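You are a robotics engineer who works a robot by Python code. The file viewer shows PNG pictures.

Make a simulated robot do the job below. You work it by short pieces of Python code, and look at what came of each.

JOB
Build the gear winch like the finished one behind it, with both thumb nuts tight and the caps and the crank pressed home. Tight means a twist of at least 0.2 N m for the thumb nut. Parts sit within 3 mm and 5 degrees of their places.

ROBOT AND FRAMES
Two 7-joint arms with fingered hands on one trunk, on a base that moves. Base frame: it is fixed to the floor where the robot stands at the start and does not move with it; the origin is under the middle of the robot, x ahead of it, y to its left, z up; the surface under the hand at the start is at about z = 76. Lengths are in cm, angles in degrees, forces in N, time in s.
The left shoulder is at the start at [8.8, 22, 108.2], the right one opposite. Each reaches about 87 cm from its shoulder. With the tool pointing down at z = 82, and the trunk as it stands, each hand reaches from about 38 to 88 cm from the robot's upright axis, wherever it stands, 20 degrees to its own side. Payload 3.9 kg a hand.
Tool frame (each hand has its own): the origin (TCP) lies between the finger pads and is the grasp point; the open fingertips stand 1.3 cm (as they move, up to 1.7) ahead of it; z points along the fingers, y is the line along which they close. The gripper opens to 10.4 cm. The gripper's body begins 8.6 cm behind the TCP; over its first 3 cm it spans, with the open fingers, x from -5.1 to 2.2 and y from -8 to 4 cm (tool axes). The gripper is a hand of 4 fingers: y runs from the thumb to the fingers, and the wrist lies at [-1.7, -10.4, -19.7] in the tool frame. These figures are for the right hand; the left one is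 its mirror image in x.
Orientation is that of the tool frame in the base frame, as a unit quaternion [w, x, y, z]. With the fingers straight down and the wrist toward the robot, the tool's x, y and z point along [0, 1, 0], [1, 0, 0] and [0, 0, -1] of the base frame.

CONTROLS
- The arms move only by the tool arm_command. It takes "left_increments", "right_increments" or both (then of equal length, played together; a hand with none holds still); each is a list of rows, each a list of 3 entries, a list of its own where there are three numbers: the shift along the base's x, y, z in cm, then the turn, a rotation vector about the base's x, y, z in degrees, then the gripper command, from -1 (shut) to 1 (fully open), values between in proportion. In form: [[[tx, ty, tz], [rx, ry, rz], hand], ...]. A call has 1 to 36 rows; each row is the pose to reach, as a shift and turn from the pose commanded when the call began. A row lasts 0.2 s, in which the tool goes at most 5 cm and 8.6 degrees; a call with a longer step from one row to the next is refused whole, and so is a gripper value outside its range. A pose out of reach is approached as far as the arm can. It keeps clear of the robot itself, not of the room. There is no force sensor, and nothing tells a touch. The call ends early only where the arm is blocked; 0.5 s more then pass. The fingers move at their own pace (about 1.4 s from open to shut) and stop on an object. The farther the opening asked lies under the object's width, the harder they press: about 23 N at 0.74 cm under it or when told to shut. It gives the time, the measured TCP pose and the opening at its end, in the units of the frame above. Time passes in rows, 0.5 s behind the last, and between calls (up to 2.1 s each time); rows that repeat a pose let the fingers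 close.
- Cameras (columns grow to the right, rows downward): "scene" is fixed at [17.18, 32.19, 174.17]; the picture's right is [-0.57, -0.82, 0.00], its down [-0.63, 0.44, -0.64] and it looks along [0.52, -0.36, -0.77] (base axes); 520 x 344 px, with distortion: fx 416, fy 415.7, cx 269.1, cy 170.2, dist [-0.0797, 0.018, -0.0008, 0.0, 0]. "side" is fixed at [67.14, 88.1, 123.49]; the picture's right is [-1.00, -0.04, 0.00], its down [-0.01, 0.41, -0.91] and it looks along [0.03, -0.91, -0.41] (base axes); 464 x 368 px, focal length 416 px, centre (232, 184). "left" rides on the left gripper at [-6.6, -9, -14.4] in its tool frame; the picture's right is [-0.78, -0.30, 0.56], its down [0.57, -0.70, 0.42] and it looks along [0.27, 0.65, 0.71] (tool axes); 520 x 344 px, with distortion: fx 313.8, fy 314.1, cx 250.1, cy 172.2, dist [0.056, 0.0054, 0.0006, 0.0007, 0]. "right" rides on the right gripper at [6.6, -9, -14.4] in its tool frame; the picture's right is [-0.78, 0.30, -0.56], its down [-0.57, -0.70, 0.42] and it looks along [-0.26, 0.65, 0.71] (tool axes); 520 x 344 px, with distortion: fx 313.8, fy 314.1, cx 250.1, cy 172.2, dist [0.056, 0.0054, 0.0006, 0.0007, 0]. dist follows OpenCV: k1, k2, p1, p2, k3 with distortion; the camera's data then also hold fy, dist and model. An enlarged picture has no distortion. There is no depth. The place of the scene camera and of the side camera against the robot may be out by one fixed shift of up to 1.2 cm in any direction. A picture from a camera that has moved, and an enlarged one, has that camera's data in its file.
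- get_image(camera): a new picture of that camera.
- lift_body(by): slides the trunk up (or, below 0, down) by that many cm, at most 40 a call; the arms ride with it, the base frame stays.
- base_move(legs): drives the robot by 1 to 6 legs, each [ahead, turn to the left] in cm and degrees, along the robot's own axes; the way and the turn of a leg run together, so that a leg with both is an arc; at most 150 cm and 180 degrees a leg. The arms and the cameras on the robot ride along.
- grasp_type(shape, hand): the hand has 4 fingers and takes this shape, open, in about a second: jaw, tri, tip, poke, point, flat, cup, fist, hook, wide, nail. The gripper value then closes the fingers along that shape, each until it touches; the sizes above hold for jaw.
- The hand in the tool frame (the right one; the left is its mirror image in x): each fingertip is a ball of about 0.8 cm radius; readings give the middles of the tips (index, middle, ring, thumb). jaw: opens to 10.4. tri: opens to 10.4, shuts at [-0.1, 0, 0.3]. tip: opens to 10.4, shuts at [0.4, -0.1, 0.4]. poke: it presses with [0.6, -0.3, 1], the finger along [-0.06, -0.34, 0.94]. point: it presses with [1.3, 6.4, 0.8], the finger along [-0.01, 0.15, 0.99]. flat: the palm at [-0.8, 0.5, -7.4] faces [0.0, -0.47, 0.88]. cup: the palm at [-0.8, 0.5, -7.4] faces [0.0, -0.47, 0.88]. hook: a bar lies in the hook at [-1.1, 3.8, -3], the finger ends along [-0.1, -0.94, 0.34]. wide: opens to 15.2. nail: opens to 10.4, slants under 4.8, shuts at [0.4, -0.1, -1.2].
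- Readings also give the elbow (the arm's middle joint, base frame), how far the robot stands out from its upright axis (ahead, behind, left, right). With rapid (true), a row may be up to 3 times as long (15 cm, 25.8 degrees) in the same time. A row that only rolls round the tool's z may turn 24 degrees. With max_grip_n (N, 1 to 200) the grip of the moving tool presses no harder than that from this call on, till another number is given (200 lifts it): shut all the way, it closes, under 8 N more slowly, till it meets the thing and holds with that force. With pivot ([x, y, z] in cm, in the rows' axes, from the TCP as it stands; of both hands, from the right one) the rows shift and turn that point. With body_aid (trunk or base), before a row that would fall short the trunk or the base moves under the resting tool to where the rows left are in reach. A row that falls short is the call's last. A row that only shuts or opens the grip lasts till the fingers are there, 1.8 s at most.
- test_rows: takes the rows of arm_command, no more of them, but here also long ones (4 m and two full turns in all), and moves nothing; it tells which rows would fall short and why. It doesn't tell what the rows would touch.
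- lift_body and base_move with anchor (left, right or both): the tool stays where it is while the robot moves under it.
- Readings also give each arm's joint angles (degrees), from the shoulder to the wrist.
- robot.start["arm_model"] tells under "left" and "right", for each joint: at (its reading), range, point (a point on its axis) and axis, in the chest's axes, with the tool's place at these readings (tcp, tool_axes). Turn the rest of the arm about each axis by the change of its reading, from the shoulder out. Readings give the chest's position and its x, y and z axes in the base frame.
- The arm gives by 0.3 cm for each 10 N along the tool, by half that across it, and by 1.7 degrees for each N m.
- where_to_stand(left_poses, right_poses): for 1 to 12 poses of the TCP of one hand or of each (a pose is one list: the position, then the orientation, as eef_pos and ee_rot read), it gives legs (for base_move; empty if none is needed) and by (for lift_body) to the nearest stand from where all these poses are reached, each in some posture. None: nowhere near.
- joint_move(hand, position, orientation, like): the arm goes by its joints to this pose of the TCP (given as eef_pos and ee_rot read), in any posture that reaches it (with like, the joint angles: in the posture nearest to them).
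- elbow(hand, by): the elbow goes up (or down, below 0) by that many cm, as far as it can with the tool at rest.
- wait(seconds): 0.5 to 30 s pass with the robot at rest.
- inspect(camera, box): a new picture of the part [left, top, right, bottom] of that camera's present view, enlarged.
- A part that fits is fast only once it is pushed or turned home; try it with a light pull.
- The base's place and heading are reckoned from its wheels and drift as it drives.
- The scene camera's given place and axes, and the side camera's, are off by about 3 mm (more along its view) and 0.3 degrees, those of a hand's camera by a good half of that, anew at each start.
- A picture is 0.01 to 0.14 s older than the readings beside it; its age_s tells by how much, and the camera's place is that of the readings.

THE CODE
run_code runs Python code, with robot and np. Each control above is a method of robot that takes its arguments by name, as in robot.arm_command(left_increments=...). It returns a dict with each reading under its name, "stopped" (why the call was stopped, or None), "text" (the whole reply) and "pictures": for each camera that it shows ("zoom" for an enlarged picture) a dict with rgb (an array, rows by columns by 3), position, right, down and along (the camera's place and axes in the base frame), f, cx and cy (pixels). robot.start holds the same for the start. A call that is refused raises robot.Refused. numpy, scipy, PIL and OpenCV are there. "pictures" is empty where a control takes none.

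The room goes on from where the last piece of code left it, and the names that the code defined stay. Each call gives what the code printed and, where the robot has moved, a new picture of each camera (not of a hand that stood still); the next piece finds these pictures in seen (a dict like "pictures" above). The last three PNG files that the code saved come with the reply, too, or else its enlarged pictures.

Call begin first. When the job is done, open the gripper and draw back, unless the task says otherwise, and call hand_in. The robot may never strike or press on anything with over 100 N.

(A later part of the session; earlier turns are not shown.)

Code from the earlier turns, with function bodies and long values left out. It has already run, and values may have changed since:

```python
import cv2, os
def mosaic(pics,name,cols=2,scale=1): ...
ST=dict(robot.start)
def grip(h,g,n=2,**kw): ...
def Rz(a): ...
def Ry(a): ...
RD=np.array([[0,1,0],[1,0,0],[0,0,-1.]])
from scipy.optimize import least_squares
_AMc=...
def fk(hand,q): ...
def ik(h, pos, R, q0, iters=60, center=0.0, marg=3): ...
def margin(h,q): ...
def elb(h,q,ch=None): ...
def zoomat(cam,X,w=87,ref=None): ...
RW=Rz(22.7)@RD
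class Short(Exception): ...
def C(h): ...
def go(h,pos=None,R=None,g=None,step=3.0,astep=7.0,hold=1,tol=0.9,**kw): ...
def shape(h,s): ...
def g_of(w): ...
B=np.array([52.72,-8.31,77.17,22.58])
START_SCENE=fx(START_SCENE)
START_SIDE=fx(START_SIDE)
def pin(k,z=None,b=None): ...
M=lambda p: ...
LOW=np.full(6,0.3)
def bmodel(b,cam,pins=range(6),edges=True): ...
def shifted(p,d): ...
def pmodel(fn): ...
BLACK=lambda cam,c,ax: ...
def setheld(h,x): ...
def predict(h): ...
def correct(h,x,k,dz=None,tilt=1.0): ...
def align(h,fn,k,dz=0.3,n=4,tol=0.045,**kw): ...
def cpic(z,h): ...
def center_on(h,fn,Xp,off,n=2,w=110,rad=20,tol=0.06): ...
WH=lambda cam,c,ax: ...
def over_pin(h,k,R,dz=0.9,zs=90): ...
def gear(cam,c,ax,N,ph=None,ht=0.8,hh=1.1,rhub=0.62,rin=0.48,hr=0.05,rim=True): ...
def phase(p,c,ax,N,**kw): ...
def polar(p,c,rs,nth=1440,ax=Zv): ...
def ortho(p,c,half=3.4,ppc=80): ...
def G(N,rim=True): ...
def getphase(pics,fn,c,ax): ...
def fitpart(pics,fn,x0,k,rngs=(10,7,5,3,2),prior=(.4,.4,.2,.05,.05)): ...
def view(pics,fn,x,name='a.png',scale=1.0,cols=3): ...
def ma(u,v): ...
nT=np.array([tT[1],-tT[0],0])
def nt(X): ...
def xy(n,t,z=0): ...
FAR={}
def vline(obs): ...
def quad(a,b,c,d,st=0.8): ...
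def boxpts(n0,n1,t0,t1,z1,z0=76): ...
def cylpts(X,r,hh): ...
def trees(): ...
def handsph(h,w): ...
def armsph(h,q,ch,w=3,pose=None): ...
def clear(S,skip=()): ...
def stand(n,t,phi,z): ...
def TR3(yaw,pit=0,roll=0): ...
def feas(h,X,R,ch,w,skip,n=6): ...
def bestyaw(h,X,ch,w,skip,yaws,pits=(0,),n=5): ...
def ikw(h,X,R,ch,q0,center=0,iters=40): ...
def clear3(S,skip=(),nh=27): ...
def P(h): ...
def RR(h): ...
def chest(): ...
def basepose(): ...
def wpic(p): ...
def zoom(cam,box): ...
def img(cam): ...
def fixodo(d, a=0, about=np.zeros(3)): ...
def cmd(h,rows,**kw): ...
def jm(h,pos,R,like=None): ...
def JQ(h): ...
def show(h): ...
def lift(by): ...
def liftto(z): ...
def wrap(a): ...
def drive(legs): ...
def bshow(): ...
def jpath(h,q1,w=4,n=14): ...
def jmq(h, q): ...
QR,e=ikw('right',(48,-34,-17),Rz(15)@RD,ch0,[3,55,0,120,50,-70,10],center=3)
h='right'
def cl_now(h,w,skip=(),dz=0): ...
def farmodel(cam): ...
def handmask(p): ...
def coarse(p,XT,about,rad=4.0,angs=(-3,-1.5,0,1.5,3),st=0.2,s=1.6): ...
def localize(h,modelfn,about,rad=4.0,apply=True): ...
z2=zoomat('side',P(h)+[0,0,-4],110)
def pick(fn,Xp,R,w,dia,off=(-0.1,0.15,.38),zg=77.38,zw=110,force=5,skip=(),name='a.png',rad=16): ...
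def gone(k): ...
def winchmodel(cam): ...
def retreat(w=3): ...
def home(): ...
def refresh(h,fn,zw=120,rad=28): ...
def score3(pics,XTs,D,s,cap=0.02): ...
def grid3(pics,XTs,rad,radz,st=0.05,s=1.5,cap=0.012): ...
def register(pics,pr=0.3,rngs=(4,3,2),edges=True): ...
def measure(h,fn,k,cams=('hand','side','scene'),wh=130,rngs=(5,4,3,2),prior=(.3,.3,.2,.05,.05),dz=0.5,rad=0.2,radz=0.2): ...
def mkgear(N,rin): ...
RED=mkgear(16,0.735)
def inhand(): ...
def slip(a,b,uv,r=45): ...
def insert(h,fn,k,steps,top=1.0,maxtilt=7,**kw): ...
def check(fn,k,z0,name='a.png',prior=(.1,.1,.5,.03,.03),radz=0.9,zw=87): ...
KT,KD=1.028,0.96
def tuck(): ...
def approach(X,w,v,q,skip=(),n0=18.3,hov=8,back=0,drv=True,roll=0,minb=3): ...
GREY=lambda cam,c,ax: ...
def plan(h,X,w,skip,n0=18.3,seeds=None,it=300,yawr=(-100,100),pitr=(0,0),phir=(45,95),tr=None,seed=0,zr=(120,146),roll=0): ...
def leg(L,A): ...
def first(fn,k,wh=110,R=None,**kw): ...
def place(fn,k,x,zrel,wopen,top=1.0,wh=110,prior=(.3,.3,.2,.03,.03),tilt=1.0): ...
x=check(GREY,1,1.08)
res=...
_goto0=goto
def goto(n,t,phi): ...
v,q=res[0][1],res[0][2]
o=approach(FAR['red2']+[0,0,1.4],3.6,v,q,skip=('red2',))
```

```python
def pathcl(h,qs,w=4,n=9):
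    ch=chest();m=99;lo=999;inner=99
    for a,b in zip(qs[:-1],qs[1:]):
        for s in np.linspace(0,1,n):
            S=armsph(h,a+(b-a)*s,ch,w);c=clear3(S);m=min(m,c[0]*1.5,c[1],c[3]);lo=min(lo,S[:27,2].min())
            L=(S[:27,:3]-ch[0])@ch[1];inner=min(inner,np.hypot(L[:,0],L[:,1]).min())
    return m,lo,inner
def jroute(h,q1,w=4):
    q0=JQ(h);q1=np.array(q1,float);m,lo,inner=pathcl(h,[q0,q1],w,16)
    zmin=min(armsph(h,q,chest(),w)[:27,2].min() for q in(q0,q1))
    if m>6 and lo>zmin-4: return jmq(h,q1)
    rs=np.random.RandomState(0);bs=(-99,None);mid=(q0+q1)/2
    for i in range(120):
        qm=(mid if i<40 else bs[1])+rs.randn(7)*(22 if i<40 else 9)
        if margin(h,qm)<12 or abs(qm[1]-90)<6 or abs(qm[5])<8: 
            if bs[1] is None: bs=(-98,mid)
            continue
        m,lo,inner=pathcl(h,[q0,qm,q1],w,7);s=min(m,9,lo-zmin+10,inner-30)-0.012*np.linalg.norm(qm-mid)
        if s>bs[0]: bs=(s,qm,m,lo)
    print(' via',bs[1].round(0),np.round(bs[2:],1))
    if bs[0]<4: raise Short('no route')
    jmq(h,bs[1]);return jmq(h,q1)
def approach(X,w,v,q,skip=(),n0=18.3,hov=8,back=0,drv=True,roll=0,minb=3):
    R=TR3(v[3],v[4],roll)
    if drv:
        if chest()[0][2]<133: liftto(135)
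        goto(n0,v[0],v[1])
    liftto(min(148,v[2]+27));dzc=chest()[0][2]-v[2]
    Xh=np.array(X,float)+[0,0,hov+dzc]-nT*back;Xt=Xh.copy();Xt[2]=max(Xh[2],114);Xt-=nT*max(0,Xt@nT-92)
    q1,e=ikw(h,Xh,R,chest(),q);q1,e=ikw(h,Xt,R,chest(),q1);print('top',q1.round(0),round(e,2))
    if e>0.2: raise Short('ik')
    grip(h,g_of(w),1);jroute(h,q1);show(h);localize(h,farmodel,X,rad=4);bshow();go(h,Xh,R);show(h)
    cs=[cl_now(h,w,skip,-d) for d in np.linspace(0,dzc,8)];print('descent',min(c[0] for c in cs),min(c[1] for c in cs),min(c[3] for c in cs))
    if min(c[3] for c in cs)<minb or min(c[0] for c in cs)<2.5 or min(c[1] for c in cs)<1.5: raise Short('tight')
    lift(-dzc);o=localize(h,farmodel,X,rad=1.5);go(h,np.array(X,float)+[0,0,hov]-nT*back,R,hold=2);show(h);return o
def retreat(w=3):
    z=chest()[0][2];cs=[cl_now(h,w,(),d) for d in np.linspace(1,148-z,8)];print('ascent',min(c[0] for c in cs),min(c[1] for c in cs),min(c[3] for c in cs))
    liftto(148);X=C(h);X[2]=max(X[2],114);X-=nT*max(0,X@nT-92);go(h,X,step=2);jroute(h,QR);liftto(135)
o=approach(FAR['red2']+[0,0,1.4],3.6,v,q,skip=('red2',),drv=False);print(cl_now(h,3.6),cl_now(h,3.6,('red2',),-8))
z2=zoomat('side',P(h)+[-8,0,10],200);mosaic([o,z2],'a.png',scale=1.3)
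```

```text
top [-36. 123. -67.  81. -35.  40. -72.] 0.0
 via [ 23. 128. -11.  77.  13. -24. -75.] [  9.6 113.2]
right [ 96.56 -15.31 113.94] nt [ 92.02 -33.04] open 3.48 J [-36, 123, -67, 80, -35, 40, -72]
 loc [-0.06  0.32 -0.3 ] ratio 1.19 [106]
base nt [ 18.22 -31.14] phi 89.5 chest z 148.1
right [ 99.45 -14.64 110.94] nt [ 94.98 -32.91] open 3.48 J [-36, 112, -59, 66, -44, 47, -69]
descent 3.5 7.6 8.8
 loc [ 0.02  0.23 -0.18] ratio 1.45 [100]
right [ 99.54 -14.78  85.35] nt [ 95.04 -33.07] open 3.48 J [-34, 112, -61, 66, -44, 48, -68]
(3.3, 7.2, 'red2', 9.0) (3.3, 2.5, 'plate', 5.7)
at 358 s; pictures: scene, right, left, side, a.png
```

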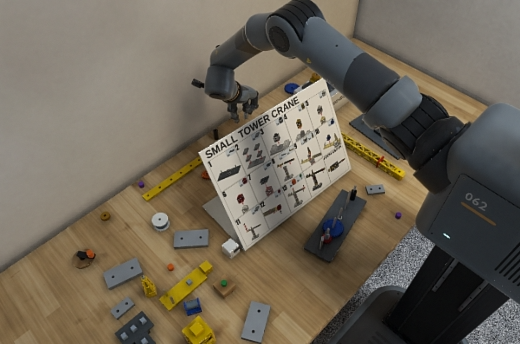

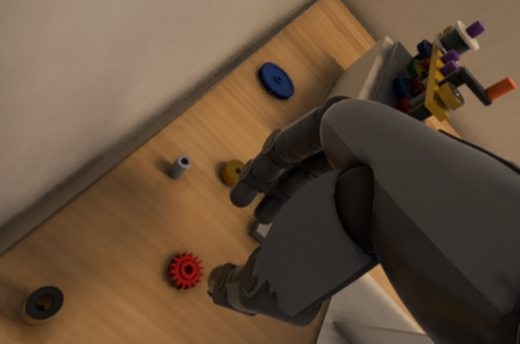

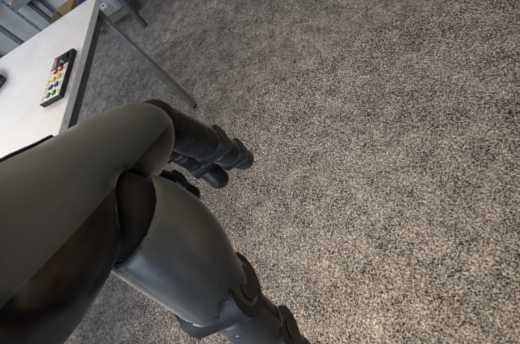

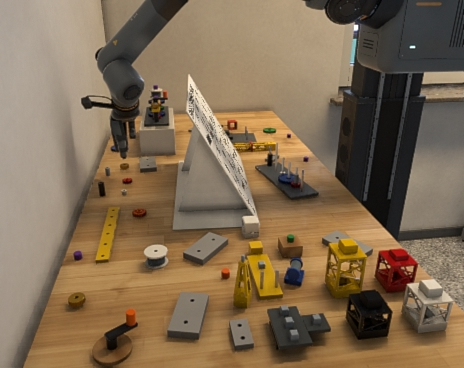

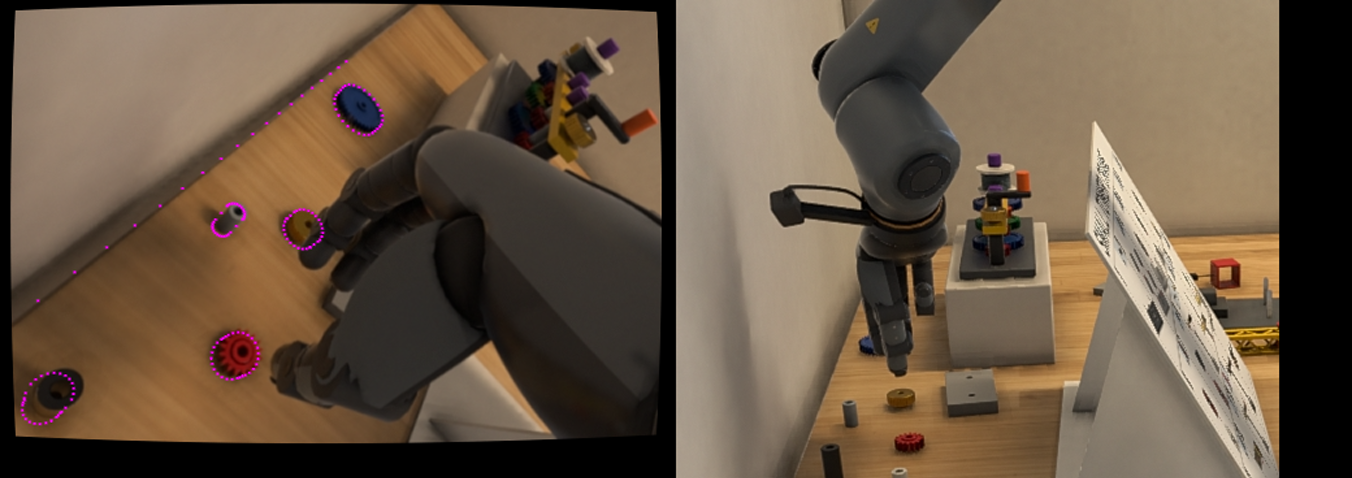

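```python
pick(RED,FAR['red2'],TR3(v[3]),3.6,2.4,off=(0.0,0.18,.38),zw=120,skip=('red2',),name='b.png')
f=np.array(ST['right_fingertips']);assert 2.9<f[0,1]-f[3,1]<3.9
gone('red2');retreat();o=home();x,pics=first(RED,2,prior=(.3,.3,.2,.03,.03))
```

```text
seen [-0.06 -0.29] [50]
 clear (3.5, 2.3, 'plate', 6.1)
 part [ 98.9  -14.99] [50] off [-0.38 -0.06]
 part [ 98.88 -14.91] [48] off [ 0.01 -0.09]
 part [ 98.87 -15.  ] [50] off [-0.04  0.09]
 z 77.36 77.38
 open 1.54 [[0.76, 1.68, 0.39], [-1.11, 1.46, 0.34], [-3.02, -0.68, -6.11], [0.01, -1.72, 0.25]]
ascent 3.9 4.4 7.7
 via [ 23. 128. -11.  77.  13. -23. -75.] [  9.3 113.5]
Traceback (most recent call last):
  File "code60", line 39, in retreat
    liftto(148);X=C(h);X[2]=max(X[2],114);X-=nT*max(0,X@nT-92);go(h,X,step=2);jroute(h,QR);liftto(135)
                                                                              ~~~~~~^^^^^^
  File "code60", line 23, in jroute
    jmq(h,bs[1]);return jmq(h,q1)
    ~~~^^^^^^^^^
  File "code44", line 65, in jmq
    u,_,vt=np.linalg.svd(Rc@R);return jm(h,c+Rc@p,u@vt,q)
                                      ~~^^^^^^^^^^^^^^^^^
  File "code44", line 29, in jm
    r=upd(robot.joint_move(hand=h,position=(Ri@(np.array(pos,float)-ODO[1])).tolist(),orientation=R2q(Ri@R),**kw));CMD[h]=(np.array(pos,float),R.copy())
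          ~~~~~~~~~~~~~~~~^^^^^^^^^^^^^^^^^^^^^^^^^^^^^^^^^^^^^^^^^^^^^^^^^^^^^^^^^^^^^^^^^^^^^^^^^^^^^^^^^^^^^^^
Refused: it found no way there; nothing moved
at 373 s; pictures: scene, right, left, side, b.png
```

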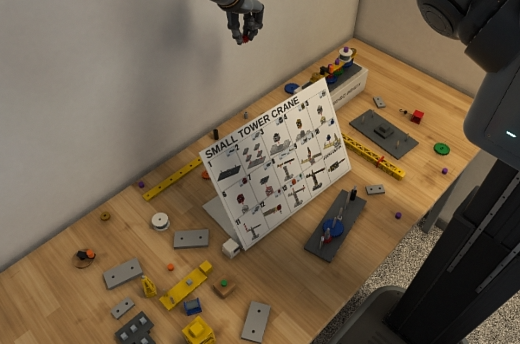

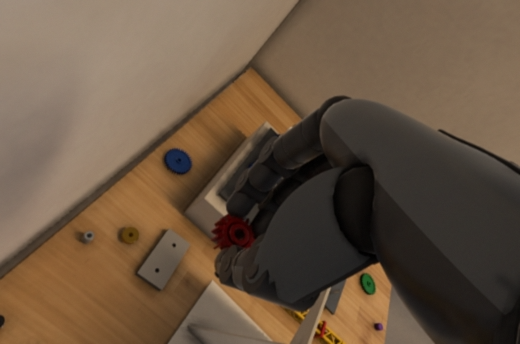

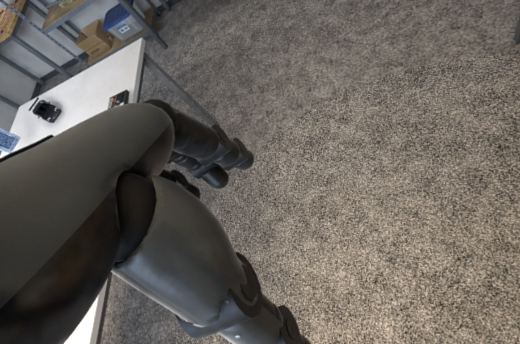

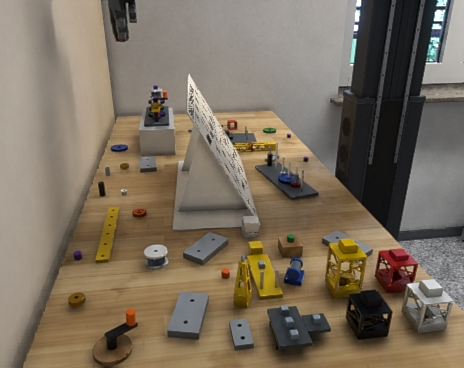

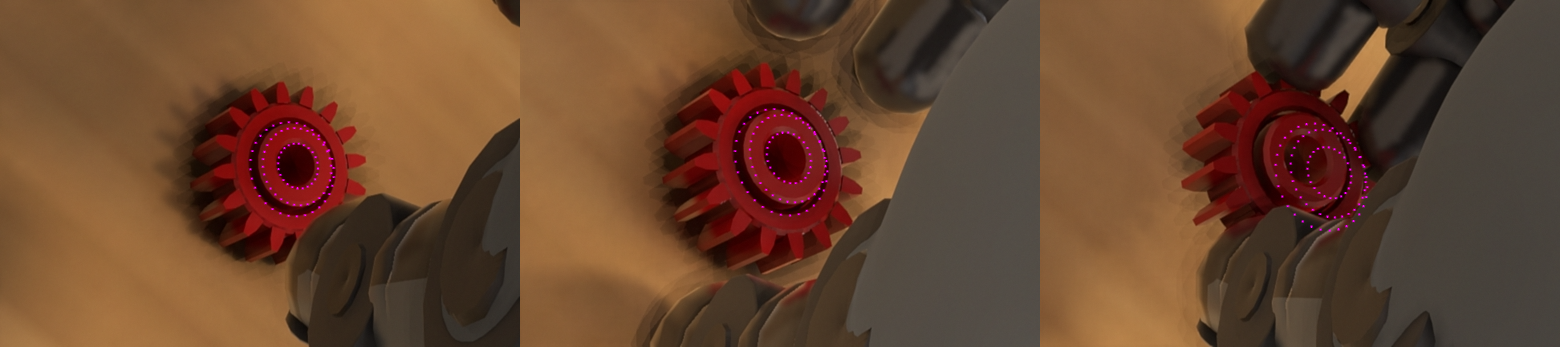

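```python
def toolloc(q):
    p,R,_,_=fk(h,q);return p.round(1),round(np.degrees(np.arctan2(R[1,1],R[0,1]))),round(np.degrees(np.arccos(-R[2,2])))
print(toolloc(JQ(h)),toolloc([23,128,-11,77,13,-23,-75]),toolloc(QR))
def levelpath(q0,p1,yaw1,n=12,center=6):
    p0,y0,_=toolloc(q0);S=np.array([7,-22.,0]);a=p0-S;b=np.array(p1)-S;r0,r1=np.hypot(*a[:2]),np.hypot(*b[:2]);t0_,t1_=np.arctan2(a[1],a[0]),np.arctan2(b[1],b[0])
    if y0>90:y0-=360
    q=np.array(q0,float);out=[]
    for s in np.linspace(0,1,n+1)[1:]:
        r=r0+(r1-r0)*s;t=t0_+(t1_-t0_)*s;p=S+[r*np.cos(t),r*np.sin(t),a[2]+(b[2]-a[2])*s]
        q,e=ik(h,p,Rz(y0+(yaw1-y0)*s)@RD,q,iters=30,center=center);out.append((q.copy(),e))
    return out
for q_,e in levelpath(JQ(h),(52,-34,-25),15): print(q_.round(0),round(e,2),toolloc(q_),clear3(armsph(h,q_,chest(),3)))
```

```text
code62:3: RuntimeWarning: invalid value encountered in arccos
  p,R,_,_=fk(h,q);return p.round(1),round(np.degrees(np.arctan2(R[1,1],R[0,1]))),round(np.degrees(np.arccos(-R[2,2])))
Traceback (most recent call last):
  File "code62", line 4, in <module>
    print(toolloc(JQ(h)),toolloc([23,128,-11,77,13,-23,-75]),toolloc(QR))
                                                             ~~~~~~~^^^^
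  File "code62", line 3, in toolloc
    p,R,_,_=fk(h,q);return p.round(1),round(np.degrees(np.arctan2(R[1,1],R[0,1]))),round(np.degrees(np.arccos(-R[2,2])))
                                                                                   ~~~~~^^^^^^^^^^^^^^^^^^^^^^^^^^^^^^^^
ValueError: cannot convert float NaN to integer
at 373 s; pictures: none, as the robot has not moved
```

```python
def toolloc(q):
    p,R,_,_=fk(h,q);return p.round(1),round(np.degrees(np.arctan2(R[1,1],R[0,1]))),round(np.degrees(np.arccos(np.clip(-R[2,2],-1,1))))
print(toolloc(JQ(h)),toolloc([23,128,-11,77,13,-23,-75]),toolloc(QR))
def levelpath(q0,p1,yaw1,n=12,center=6,y0=None):
    p0,y0_,_=toolloc(q0);S=np.array([7,-22.,0]);a=p0-S;b=np.array(p1)-S;r0,r1=np.hypot(*a[:2]),np.hypot(*b[:2]);t0_,t1_=np.arctan2(a[1],a[0]),np.arctan2(b[1],b[0])
    y0=y0_-360*(y0_>90)
    q=np.array(q0,float);out=[]
    for s in np.linspace(0,1,n+1)[1:]:
        r=r0+(r1-r0)*s;t=t0_+(t1_-t0_)*s;p=S+[r*np.cos(t),r*np.sin(t),a[2]+(b[2]-a[2])*s]
        q,e=ik(h,p,Rz(y0+(yaw1-y0)*s)@RD,q,iters=30,center=center);out.append((q.copy(),e))
    return out
for q_,e in levelpath(JQ(h),(52,-34,-25),15): print(q_.round(0),round(e,2),toolloc(q_),clear3(armsph(h,q_,chest(),3)))
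```

```text
(array([ -0.8, -74.1, -33.3]), -170, 0) (array([ 48.9, -63.1,  50. ]), -32, 154) (array([ 48., -34., -17.]), 15, 0)
[-21. 126. -69.  83. -53.  41. -68.] 0.0 (array([  5.6, -74.2, -32.6]), -155, 0) (9.1, 16.6, 'board', 99.0)
[-12. 128. -66.  87. -69.  41. -66.] 0.0 (array([ 11.9, -73.4, -31.9]), -139, 0) (10.2, 15.9, 'board', 99.0)
[ -6. 128. -62.  92. -82.  42. -67.] 0.0 (array([ 18. , -72. , -31.2]), -124, 0) (11.2, 15.0, 'board', 99.0)
[ -0. 128. -59.  96. -92.  42. -70.] 0.0 (array([ 23.8, -69.8, -30.5]), -108, 0) (12.5, 14.0, 'board', 99.0)
[   4.  128.  -56.  100. -100.   41.  -75.] 0.0 (array([ 29.2, -66.9, -29.8]), -93, 0) (14.7, 13.6, 'board', 99.0)
[   8.  127.  -53.  103. -105.   39.  -83.] 0.0 (array([ 34.2, -63.5, -29.2]), -78, 0) (18.0, 14.9, 'board', 99.0)
[  11.  125.  -49.  105. -108.   37.  -92.] 0.0 (array([ 38.7, -59.5, -28.5]), -62, 0) (22.1, 17.6, 'board', 99.0)
[  12.  123.  -46.  107. -108.   34. -105.] 0.0 (array([ 42.7, -55. , -27.8]), -47, 0) (26.8, 21.2, 'board', 99.0)
[  13.  119.  -42.  107. -104.   31. -120.] 0.0 (array([ 46. , -50.2, -27.1]), -31, 0) (31.6, 99.0, '', 99.0)
[  14.  114.  -38.  107.  -98.   30. -139.] 0.0 (array([ 48.7, -45. , -26.4]), -16, 0) (31.3, 99.0, '', 99.0)
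[  17.  108.  -36.  107.  -91.   31. -159.] 0.01 (array([ 50.7, -39.6, -25.7]), 0, 0) (30.4, 99.0, '', 99.0)
[  17.   98.  -31.  106.  -87.   37. -169.] 2.91 (array([ 52.1, -33.5, -24.8]), 8, 5) (29.7, 99.0, '', 99.0)
at 373 s; pictures: none, as the robot has not moved
```

```python
QB1=np.array([13,119,-42,107,-104,31,-120.]);QB2=np.array([-6,128,-62,92,-82,42,-67.])
def maxtilt(a,b): return max(toolloc(np.array(a)+(np.array(b)-a)*s)[2] for s in np.linspace(0,1,12))
print(maxtilt(JQ(h),QB2),maxtilt(QB2,QB1),maxtilt(QB1,QR),pathcl(h,[JQ(h),QB2,QB1,QR]))
def jroute(h,q1,w=4):
    q0=JQ(h);q1=np.array(q1,float);B0,B1=q0[5]>0,q1[5]>0
    qs=[q1] if B0==B1 else ([QB2,QB1,q1] if B0 else [QB1,QB2,q1])
    cl=pathcl(h,[q0]+qs,w)
    if cl[0]<5: raise Short(f'route {cl}')
    for q in qs: jmq(h,q)
jroute(h,QR);liftto(135);o=home();x,pics=first(RED,2,prior=(.3,.3,.2,.03,.03))
```

```text
4 9 124 (9.3, np.float64(112.99526112742365), np.float64(47.16534165065795))
Traceback (most recent call last):
  File "code64", line 11, in <module>
    jroute(h,QR);liftto(135);o=home();x,pics=first(RED,2,prior=(.3,.3,.2,.03,.03))
    ~~~~~~^^^^^^
  File "code64", line 10, in jroute
    for q in qs: jmq(h,q)
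                 ~~~^^^^^
  File "code44", line 65, in jmq
    u,_,vt=np.linalg.svd(Rc@R);return jm(h,c+Rc@p,u@vt,q)
                                      ~~^^^^^^^^^^^^^^^^^
  File "code44", line 29, in jm
    r=upd(robot.joint_move(hand=h,position=(Ri@(np.array(pos,float)-ODO[1])).tolist(),orientation=R2q(Ri@R),**kw));CMD[h]=(np.array(pos,float),R.copy())
          ~~~~~~~~~~~~~~~~^^^^^^^^^^^^^^^^^^^^^^^^^^^^^^^^^^^^^^^^^^^^^^^^^^^^^^^^^^^^^^^^^^^^^^^^^^^^^^^^^^^^^^^
Refused: it found no way there; nothing moved
at 377 s; pictures: scene, right, side
```

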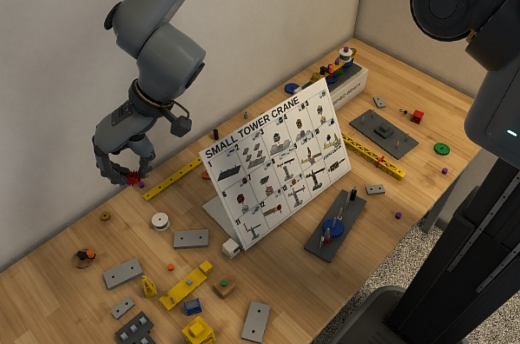

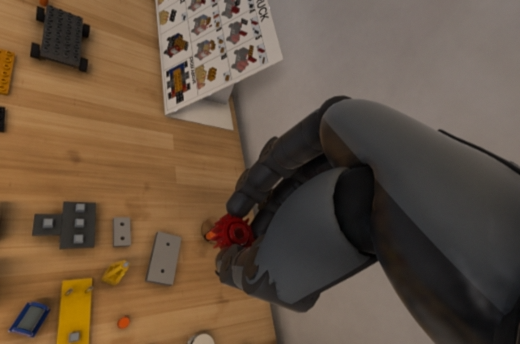

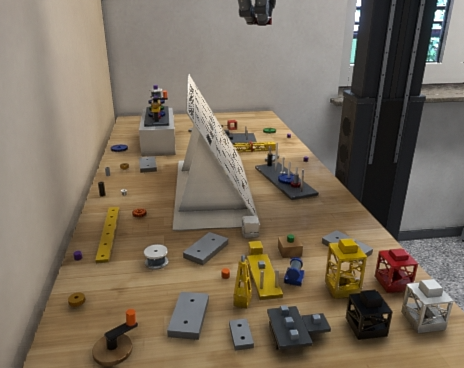

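```python
show(h)
for zc in(114,120,127):
    ch=(np.array([0,0,zc]),np.eye(3));print(zc)
    for X in((54,-11.5,84),(60,-26,81),(51,-26,93),(50,-29,104),(58,-62,78)):
        R=RW if X[1]>-50 else RD
        for q0 in([62,56,-95,84,-132,22,-130],[90,70,-100,100,-110,50,-110]):
            q_,e=ikw(h,X,R,ch,q0,center=5);print('  ',X,q_.round(0),round(e,2),round(margin(h,q_)),elb(h,q_,ch).round(0))
```

```text
right [ 64.79  26.69 120.51] nt [68.63 14.15] open 1.58 J [10, 119, -39, 107, -104, 31, -119]
114
   (54, -11.5, 84) [  81.   70.  -92.  108. -117.   39. -132.] 0.0 36 [ 29. -43. 119.]
   (54, -11.5, 84) [  87.   69.  -99.  108. -116.   36. -129.] 0.0 36 [ 29. -42. 121.]
   (60, -26, 81) [  64.   78.  -84.   89.  -90.   28. -169.] 2.51 3 [ 24. -47. 115.]
   (60, -26, 81) [  64.   78.  -84.   89.  -90.   28. -169.] 2.51 3 [ 24. -47. 115.]
   (51, -26, 93) [  76.  102.  -87.  115.  -85.   36. -169.] 1.12 3 [ 15. -49. 123.]
   (51, -26, 93) [  78.  102.  -88.  115.  -85.   36. -169.] 1.14 3 [ 15. -49. 123.]
   (50, -29, 104) [  88.  111.  -85.  114.  -72.   50. -169.] 4.65 3 [ 10. -49. 125.]
   (50, -29, 104) [  91.  111.  -87.  114.  -72.   50. -169.] 4.65 3 [ 10. -49. 125.]
   (58, -62, 78) [  84.   69. -144.   47. -161.  -30.  -66.] 1.8 3 [ 28. -44. 118.]
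   (58, -62, 78) [  22.   64.  -13.   40.  -88.   48. -169.] 19.58 3 [ 18. -47. 104.]
120
   (54, -11.5, 84) [  74.   65.  -93.  104. -126.   36. -127.] 0.0 38 [ 30. -42. 122.]
   (54, -11.5, 84) [  81.   64. -100.  104. -126.   33. -122.] 0.0 38 [ 31. -41. 124.]
   (60, -26, 81) [  60.   72.  -88.   83.  -88.   21. -169.] 3.69 3 [ 25. -46. 118.]
   (60, -26, 81) [  61.   72.  -88.   83.  -91.   21. -169.] 2.55 3 [ 26. -46. 119.]
   (51, -26, 93) [  76.   97.  -95.  113.  -92.   28. -168.] 0.01 4 [ 17. -49. 128.]
   (51, -26, 93) [  79.   97.  -98.  113.  -92.   28. -168.] 0.01 4 [ 17. -49. 128.]
   (50, -29, 104) [  80.  109.  -86.  116.  -76.   41. -169.] 4.2 3 [ 11. -50. 130.]
   (50, -29, 104) [  82.  109.  -88.  116.  -76.   41. -169.] 4.2 3 [ 11. -50. 130.]
   (58, -62, 78) [  71.   61. -142.   33. -152.  -33.  -70.] 0.01 5 [ 29. -42. 118.]
   (58, -62, 78) [  24.   58.  -13.   31.  -87.   43. -169.] 22.64 3 [ 20. -45. 107.]
127
   (54, -11.5, 84) [  66.   58.  -92.   96. -135.   33. -123.] 0.0 29 [ 31. -41. 124.]
   (54, -11.5, 84) [  72.   57.  -99.   96. -136.   31. -117.] 0.0 28 [ 32. -40. 126.]
   (60, -26, 81) [  90.   49. -139.   74. -123.   -5. -110.] 0.01 8 [ 35. -35. 131.]
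   (60, -26, 81) [  90.   49. -140.   74. -123.   -5. -110.] 0.01 7 [ 35. -35. 131.]
   (51, -26, 93) [  75.   89. -102.  108. -103.   20. -159.] 0.01 13 [ 20. -48. 133.]
   (51, -26, 93) [  79.   89. -107.  108. -102.   19. -158.] 0.01 14 [ 20. -48. 133.]
   (50, -29, 104) [  72.  105.  -87.  115.  -83.   32. -169.] 3.07 3 [ 13. -50. 136.]
   (50, -29, 104) [  73.  105.  -88.  115.  -83.   32. -169.] 3.07 3 [ 13. -50. 136.]
   (58, -62, 78) [  54.   50. -121.   12. -161.  -35.  -67.] 2.54 3 [ 28. -40. 116.]
   (58, -62, 78) [  51.   47. -123.    5. -161.  -39.  -65.] 1.38 3 [ 28. -39. 114.]
at 377 s; pictures: none, as the robot has not moved
```

```python
QB3,e=ik(h,np.array([3,-68,-31.]),Rz(-172)@RD,[-36,123,-67,81,-35,40,-72],center=3);print(QB3,e)
def optroute(qa,qb,K=8):
    rng=_AMc[h][5];X0=np.array([qa+(qb-qa)*s for s in np.linspace(0,1,K+2)[1:-1]])
    def res(x):
        Q=np.vstack([qa,x.reshape(K,7),qb]);r=[(np.diff(Q,axis=0)/25).ravel()]
        for q in list(Q[1:-1])+list((Q[1:]+Q[:-1])/2):
            p,R,pts,_=fk(h,q);rad=np.hypot(p[0],p[1]);wr=np.hypot(*pts[5][:2])
            r.append([R[0,2]*8,R[1,2]*8,min(0,p[2]+31)/2,max(0,p[2]+10)/3,min(0,rad-50)/3,min(0,wr-45)/3,max(0,rad-70)/2,min(0,margin(h,q)-9)/3])
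        return np.concatenate(r)
    s=least_squares(res,X0.ravel(),max_nfev=60);return np.vstack([qa,s.x.reshape(K,7),qb])
ROUTE=optroute(QB3,QR)
for i,q_ in enumerate(ROUTE): print(q_.round(0),toolloc(q_),maxtilt(ROUTE[i-1],q_) if i else '',clear3(armsph(h,q_,chest(),3)))
print([ (i,j,maxtilt(ROUTE[i],ROUTE[j])) for i,j in((0,3),(3,6),(6,9),(0,4),(4,9))])
```

```text
[-25.72 134.25 -70.7   94.95 -40.7   43.14 -60.2 ] 0.001076923265631595
[-26. 134. -71.  95. -41.  43. -60.] (array([  3., -68., -31.]), -172, 0)  (11.8, 14.3, 'board', 99.0)
[-24. 138. -68. 103. -27.  57. -36.] (array([  6. , -58.6, -30.6]), 153, 1) 1 (16.0, 12.4, 'board', 22.5)
[-21. 138. -63. 110. -10.  62. -11.] (array([ 13.8, -50.6, -31. ]), 121, 0) 1 (21.6, 14.0, 'board', 99.0)
[-19. 138. -56. 117.   7.  55.  13.] (array([ 23.3, -44.2, -31. ]), 92, 0) 1 (26.8, 18.1, 'board', 99.0)
[-17. 137. -46. 126.  25.  38.  29.] (array([ 31.9, -38.4, -30.9]), 67, 0) 1 (33.9, 23.3, 'board', 99.0)
[-15. 130. -35. 133.  40.  14.  37.] (array([ 38.2, -33.1, -31. ]), 47, 0) 1 (35.0, 99.0, '', 99.0)
[-14. 115. -24. 135.  51. -10.  37.] (array([ 42.8, -30.8, -31. ]), 33, 0) 1 (31.7, 99.0, '', 99.0)
[-12.  97. -13. 135.  57. -34.  32.] (array([ 45.9, -29.3, -29. ]), 25, 0) 1 (29.9, 99.0, '', 99.0)
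[ -9.  80.   0. 134.  62. -57.  26.] (array([ 48.3, -30.3, -23.6]), 19, 0) 0 (30.3, 99.0, '', 99.0)
[ -5.  64.  15. 134.  65. -80.  18.] (array([ 48., -34., -17.]), 15, 0) 1 (32.5, 99.0, '', 99.0)
[(0, 3, 12), (3, 6, 9), (6, 9, 6), (0, 4, 20), (4, 9, 18)]
at 377 s; pictures: none, as the robot has not moved
```

```python
def jroute(h,q1,w=4):
    q0=JQ(h);q1=np.array(q1,float);B0,B1=q0[5]>0,q1[5]>0
    qs=[q1] if B0==B1 else ([QB3,ROUTE[3],ROUTE[6],q1] if B0 else [ROUTE[6],ROUTE[3],QB3,q1])
    cl=pathcl(h,[q0]+qs,w)
    if cl[0]<5: raise Short(f'route {cl}')
    for q in qs:
        jmq(h,q)
        if np.abs(JQ(h)-q).max()>20: show(h);raise Short('other posture')
jmq(h,QB2);jroute(h,QR);liftto(135);o=home();x,pics=first(RED,2,prior=(.3,.3,.2,.03,.03))
```

```text
base nt [18.18 -0.39] phi 3.0 chest z 135.2
base nt [-0.14  0.14] phi -9.9 chest z 135.3
 loc [ 0.13 -1.34 -0.14] ratio 1.25 [413]
base nt [-0.08  1.35] phi -9.9 chest z 129.3
 loc [-0.1  -0.08 -0.2 ] ratio 1.34 [332]
right [ 51.14 -25.95  93.08] nt [ 45.41 -35.03] open 0.0 J [-4, 53, -16, 122, 41, -59, 13]
 reg [ 0.18  0.12 -0.02] [55, 199]
part-pin [0.08 0.45 0.59] tilt [-1.7 -9.6] inl [39, 54, 62] phase 1.0 (1.19)
at 409 s; pictures: scene, right, left, side, a.png
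```

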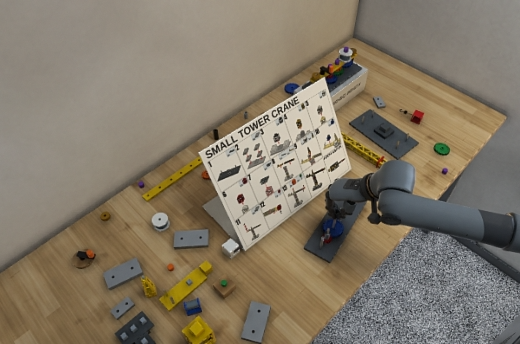

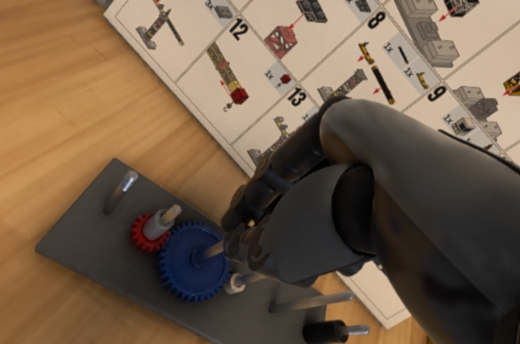

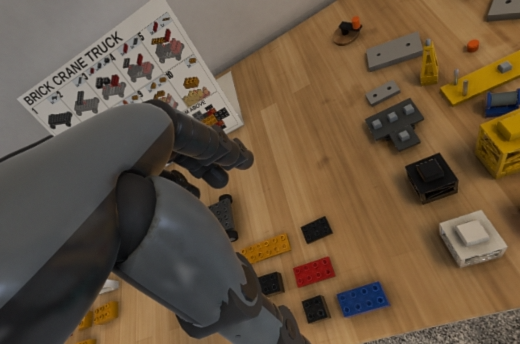

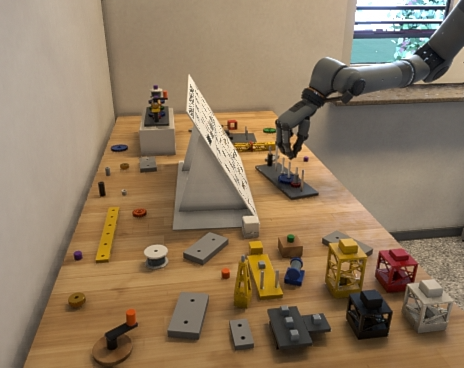

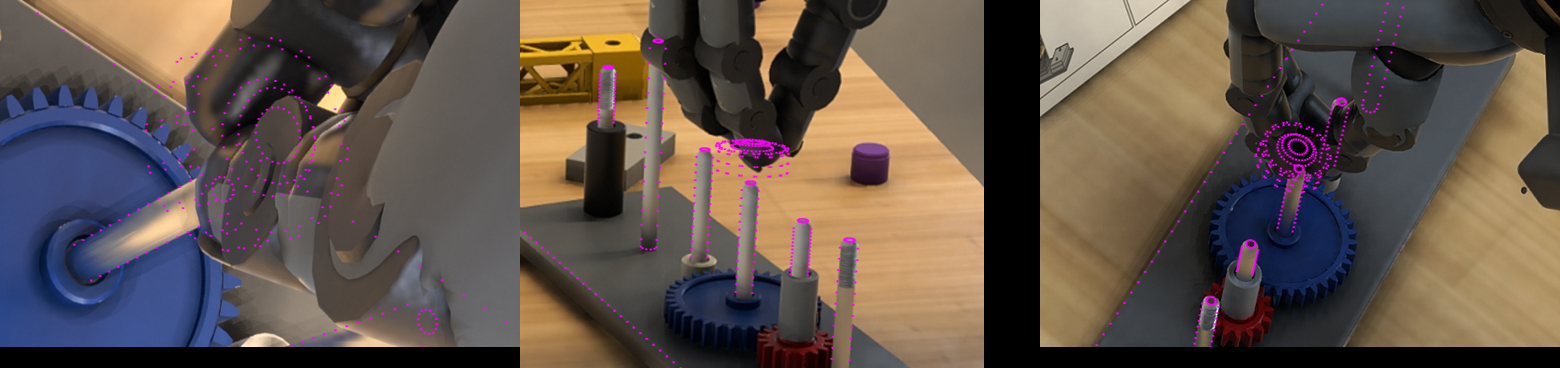

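```python
go(h,[C(h)[0],C(h)[1],92]);go(h,[46,-34,104],RW,g=g_of(4))
s1=img('scene');s2=img('side')
def redmask(p):
    I=p['rgb'].astype(int);return ((I[...,0]>1.9*I[...,1])&(I[...,0]>1.9*I[...,2])&(I[...,0]>45)).astype(np.uint8)
for p in(s1,s2,START_SCENE,START_SIDE):
    n,l,st,c=cv2.connectedComponentsWithStats(cv2.dilate(redmask(p),np.ones((3,3))));print([(c[i].round().astype(int).tolist(),int(st[i,4])) for i in range(1,n) if st[i,4]>14])
mosaic([s1],'a.png',cols=1,scale=2.6);mosaic([s2],'b.png',cols=1,scale=2.4)
```

```text
[([330, 72], 81), ([339, 69], 15), ([417, 116], 179), ([379, 161], 72), ([205, 175], 75), ([244, 180], 31), ([293, 182], 27), ([240, 198], 63), ([279, 207], 36), ([328, 240], 62), ([90, 254], 75), ([170, 267], 53)]
[([165, 95], 45), ([160, 116], 16), ([232, 124], 117), ([288, 136], 20), ([251, 146], 59), ([296, 184], 55), ([139, 213], 138), ([396, 270], 1473), ([225, 273], 111), ([130, 317], 205)]
[([330, 71], 74), ([417, 116], 177), ([379, 161], 74), ([203, 173], 34), ([293, 182], 27), ([181, 208], 102), ([279, 207], 36), ([90, 254], 66)]
[([165, 95], 45), ([232, 125], 117), ([288, 136], 18), ([251, 147], 63), ([305, 160], 21), ([127, 180], 80), ([139, 212], 138), ([157, 240], 125), ([395, 270], 1362), ([225, 273], 111), ([130, 317], 212)]
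at 412 s; pictures: scene, right, side, a.png, b.png
```

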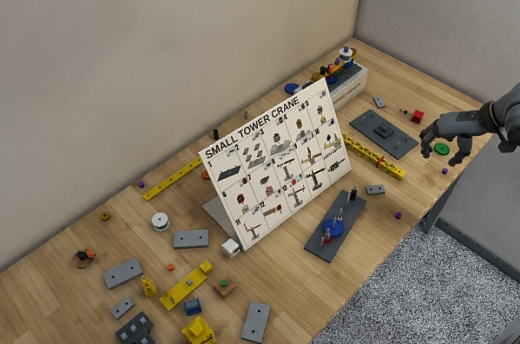

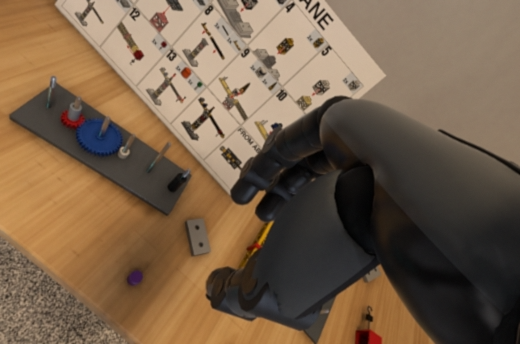

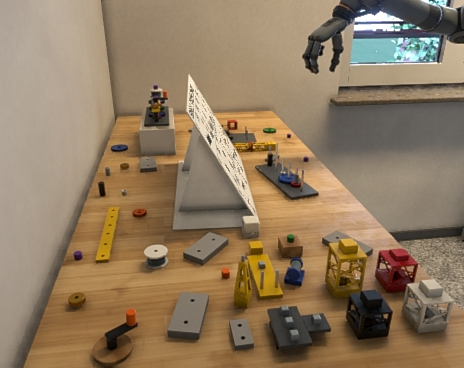

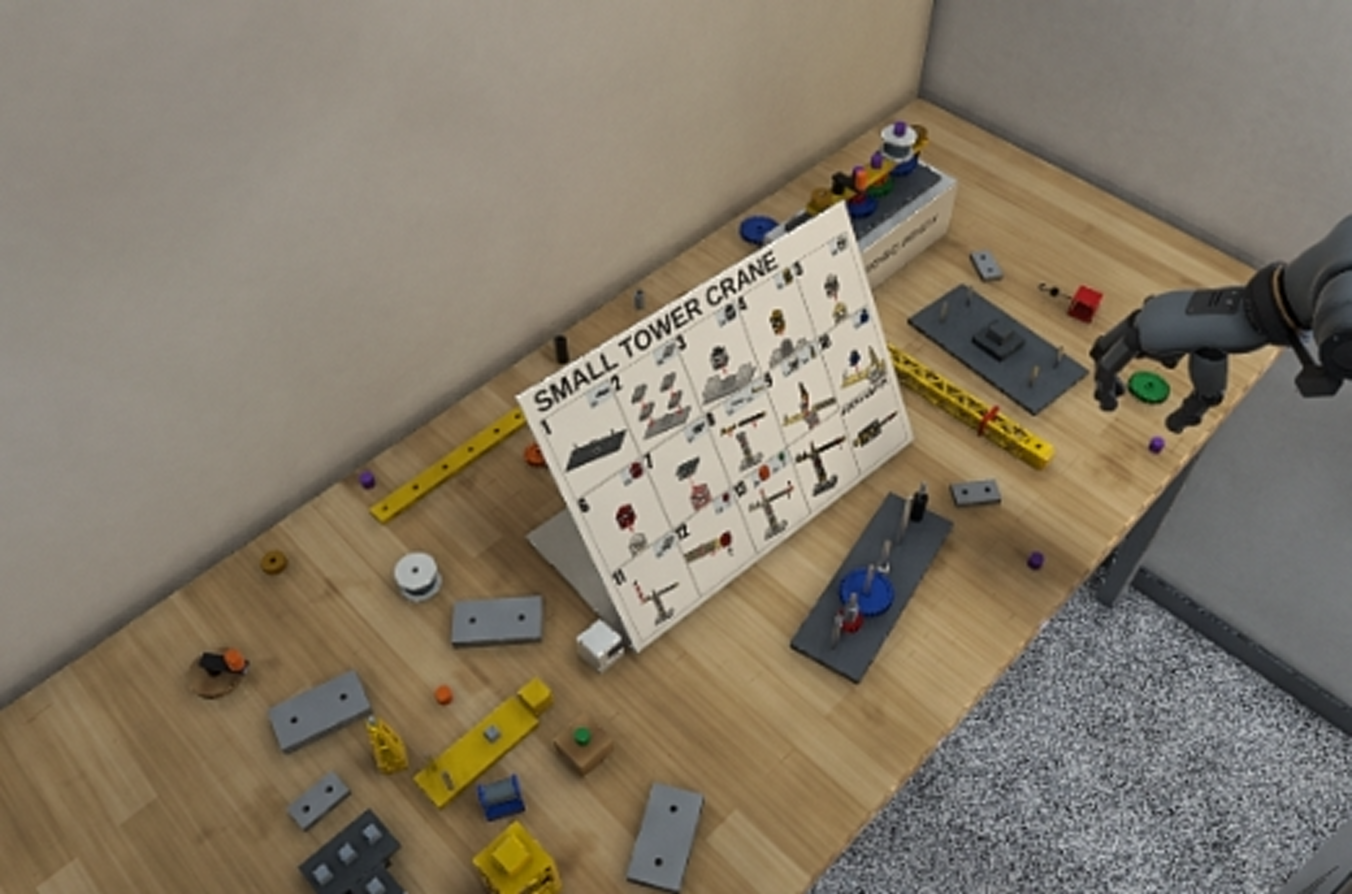

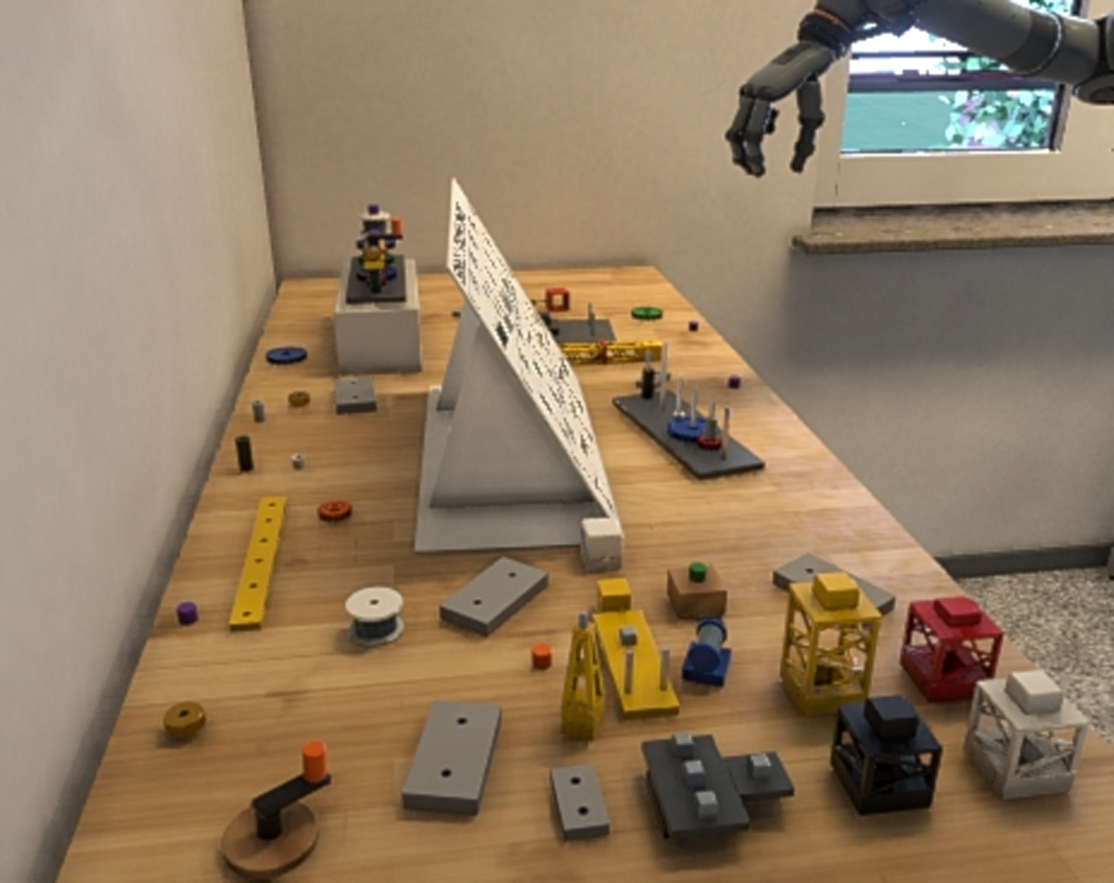

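```python
shape(h,'fist');go(h,[42,-44,108],Rz(40)@RD)
q_,e=ikw(h,(28,-48,104),Rz(100)@RD,chest(),[-42,67,42,107,114,-104,-103]);print(q_,e);jm(h,(28,-48,104),Rz(100)@RD,q_)
F=[img(h)]
go(h,(24,-44,98),Rz(75)@RD);F.append(img(h))
go(h,(22,-50,84),Rz(85)@Ry(-12)@RD);F.append(img(h))
F.append(img('left'))
for p in F:
    n,l,st,c=cv2.connectedComponentsWithStats(cv2.dilate(redmask(p),np.ones((3,3))));print([(c[i].round().astype(int).tolist(),int(st[i,4])) for i in range(1,n) if st[i,4]>14])
mosaic(F,'a.png',scale=1.5)
```

```text
[ -41.17   68.92   42.83  111.01  116.45 -103.75  -96.82] 0.0011988882401869187
[([371, 1], 21), ([380, 11], 29), ([346, 30], 170), ([379, 38], 27), ([353, 53], 140), ([482, 66], 22), ([346, 89], 439), ([432, 80], 22), ([436, 96], 16), ([426, 98], 22), ([174, 147], 87), ([240, 281], 1017), ([409, 326], 28)]
[([283, 10], 643), ([240, 26], 16), ([242, 34], 16), ([389, 56], 67), ([359, 74], 54), ([415, 106], 76), ([438, 112], 39), ([106, 118], 143), ([238, 234], 1356), ([251, 318], 1380), ([395, 333], 238), ([387, 336], 52)]
[([313, 4], 29), ([303, 15], 92), ([320, 47], 745), ([374, 52], 16), ([367, 55], 18), ([408, 110], 46), ([458, 136], 27), ([133, 145], 135), ([480, 140], 36), ([261, 274], 1915), ([275, 342], 50)]
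[([356, 23], 147), ([155, 27], 45), ([167, 35], 81), ([472, 46], 175), ([125, 48], 45), ([139, 59], 63), ([92, 70], 23), ([115, 80], 105), ([211, 112], 71), ([219, 123], 59), ([313, 272], 982)]
at 420 s; pictures: scene, right, side, a.png
```

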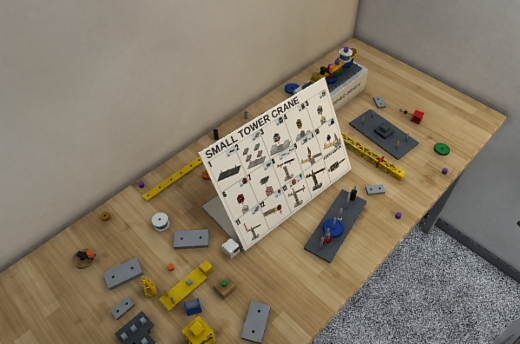

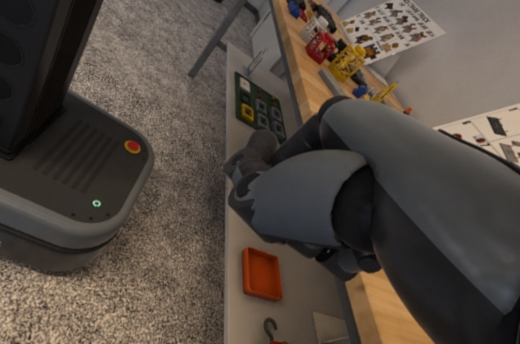

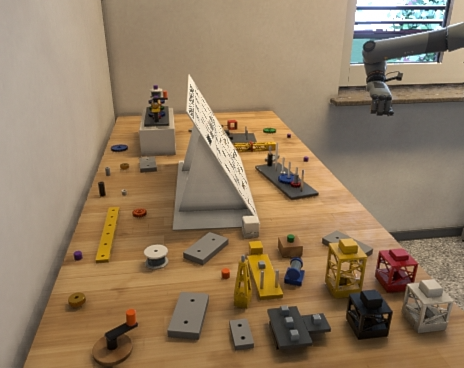

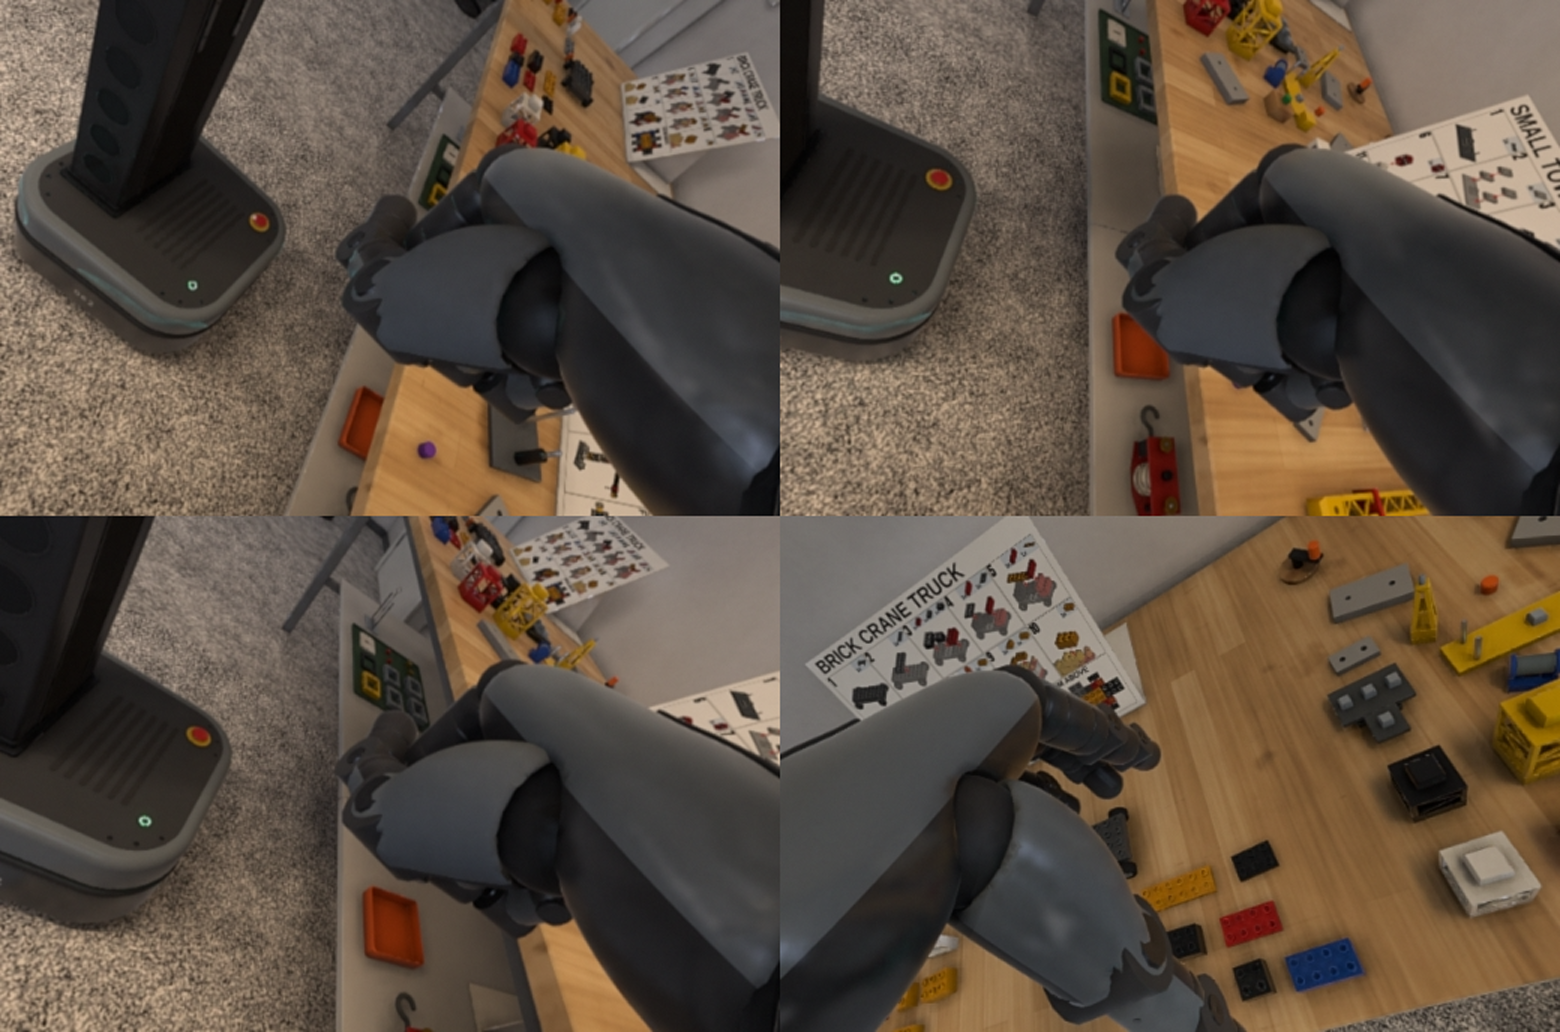

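```python
go(h,(26,-48,100),Rz(80)@RD);go(h,(42,-44,108),Rz(35)@RD);jmq(h,QR)
T=[zoom('side',b) for b in([160,130,280,225],[130,100,230,179],[300,215,464,345])]+[zoom('scene',[150,255,285,344])]
mosaic(T,'a.png',scale=1.4)
hl='left';c0,Rc0=chest()
q_,e=ikw(hl,(26,52,104),Rz(-95)@RD,chest(),[-42,67,42,107,114,-104,-103]);print(q_,e,jpath(hl,q_))
jm(hl,(26,52,104),Rz(-95)@RD,q_);L1=img(hl)
go(hl,(24,56,100),Rz(-50)@RD);L2=img(hl)
mosaic([L1,L2],'b.png',scale=1.5)
```

```text
[ -42.13   67.93   44.18  109.95  116.17 -103.4   -95.89] 0.0005198681376370206 (58.3, 16.3, np.float64(102.5))
at 431 s; pictures: scene, right, left, side, a.png, b.png
```

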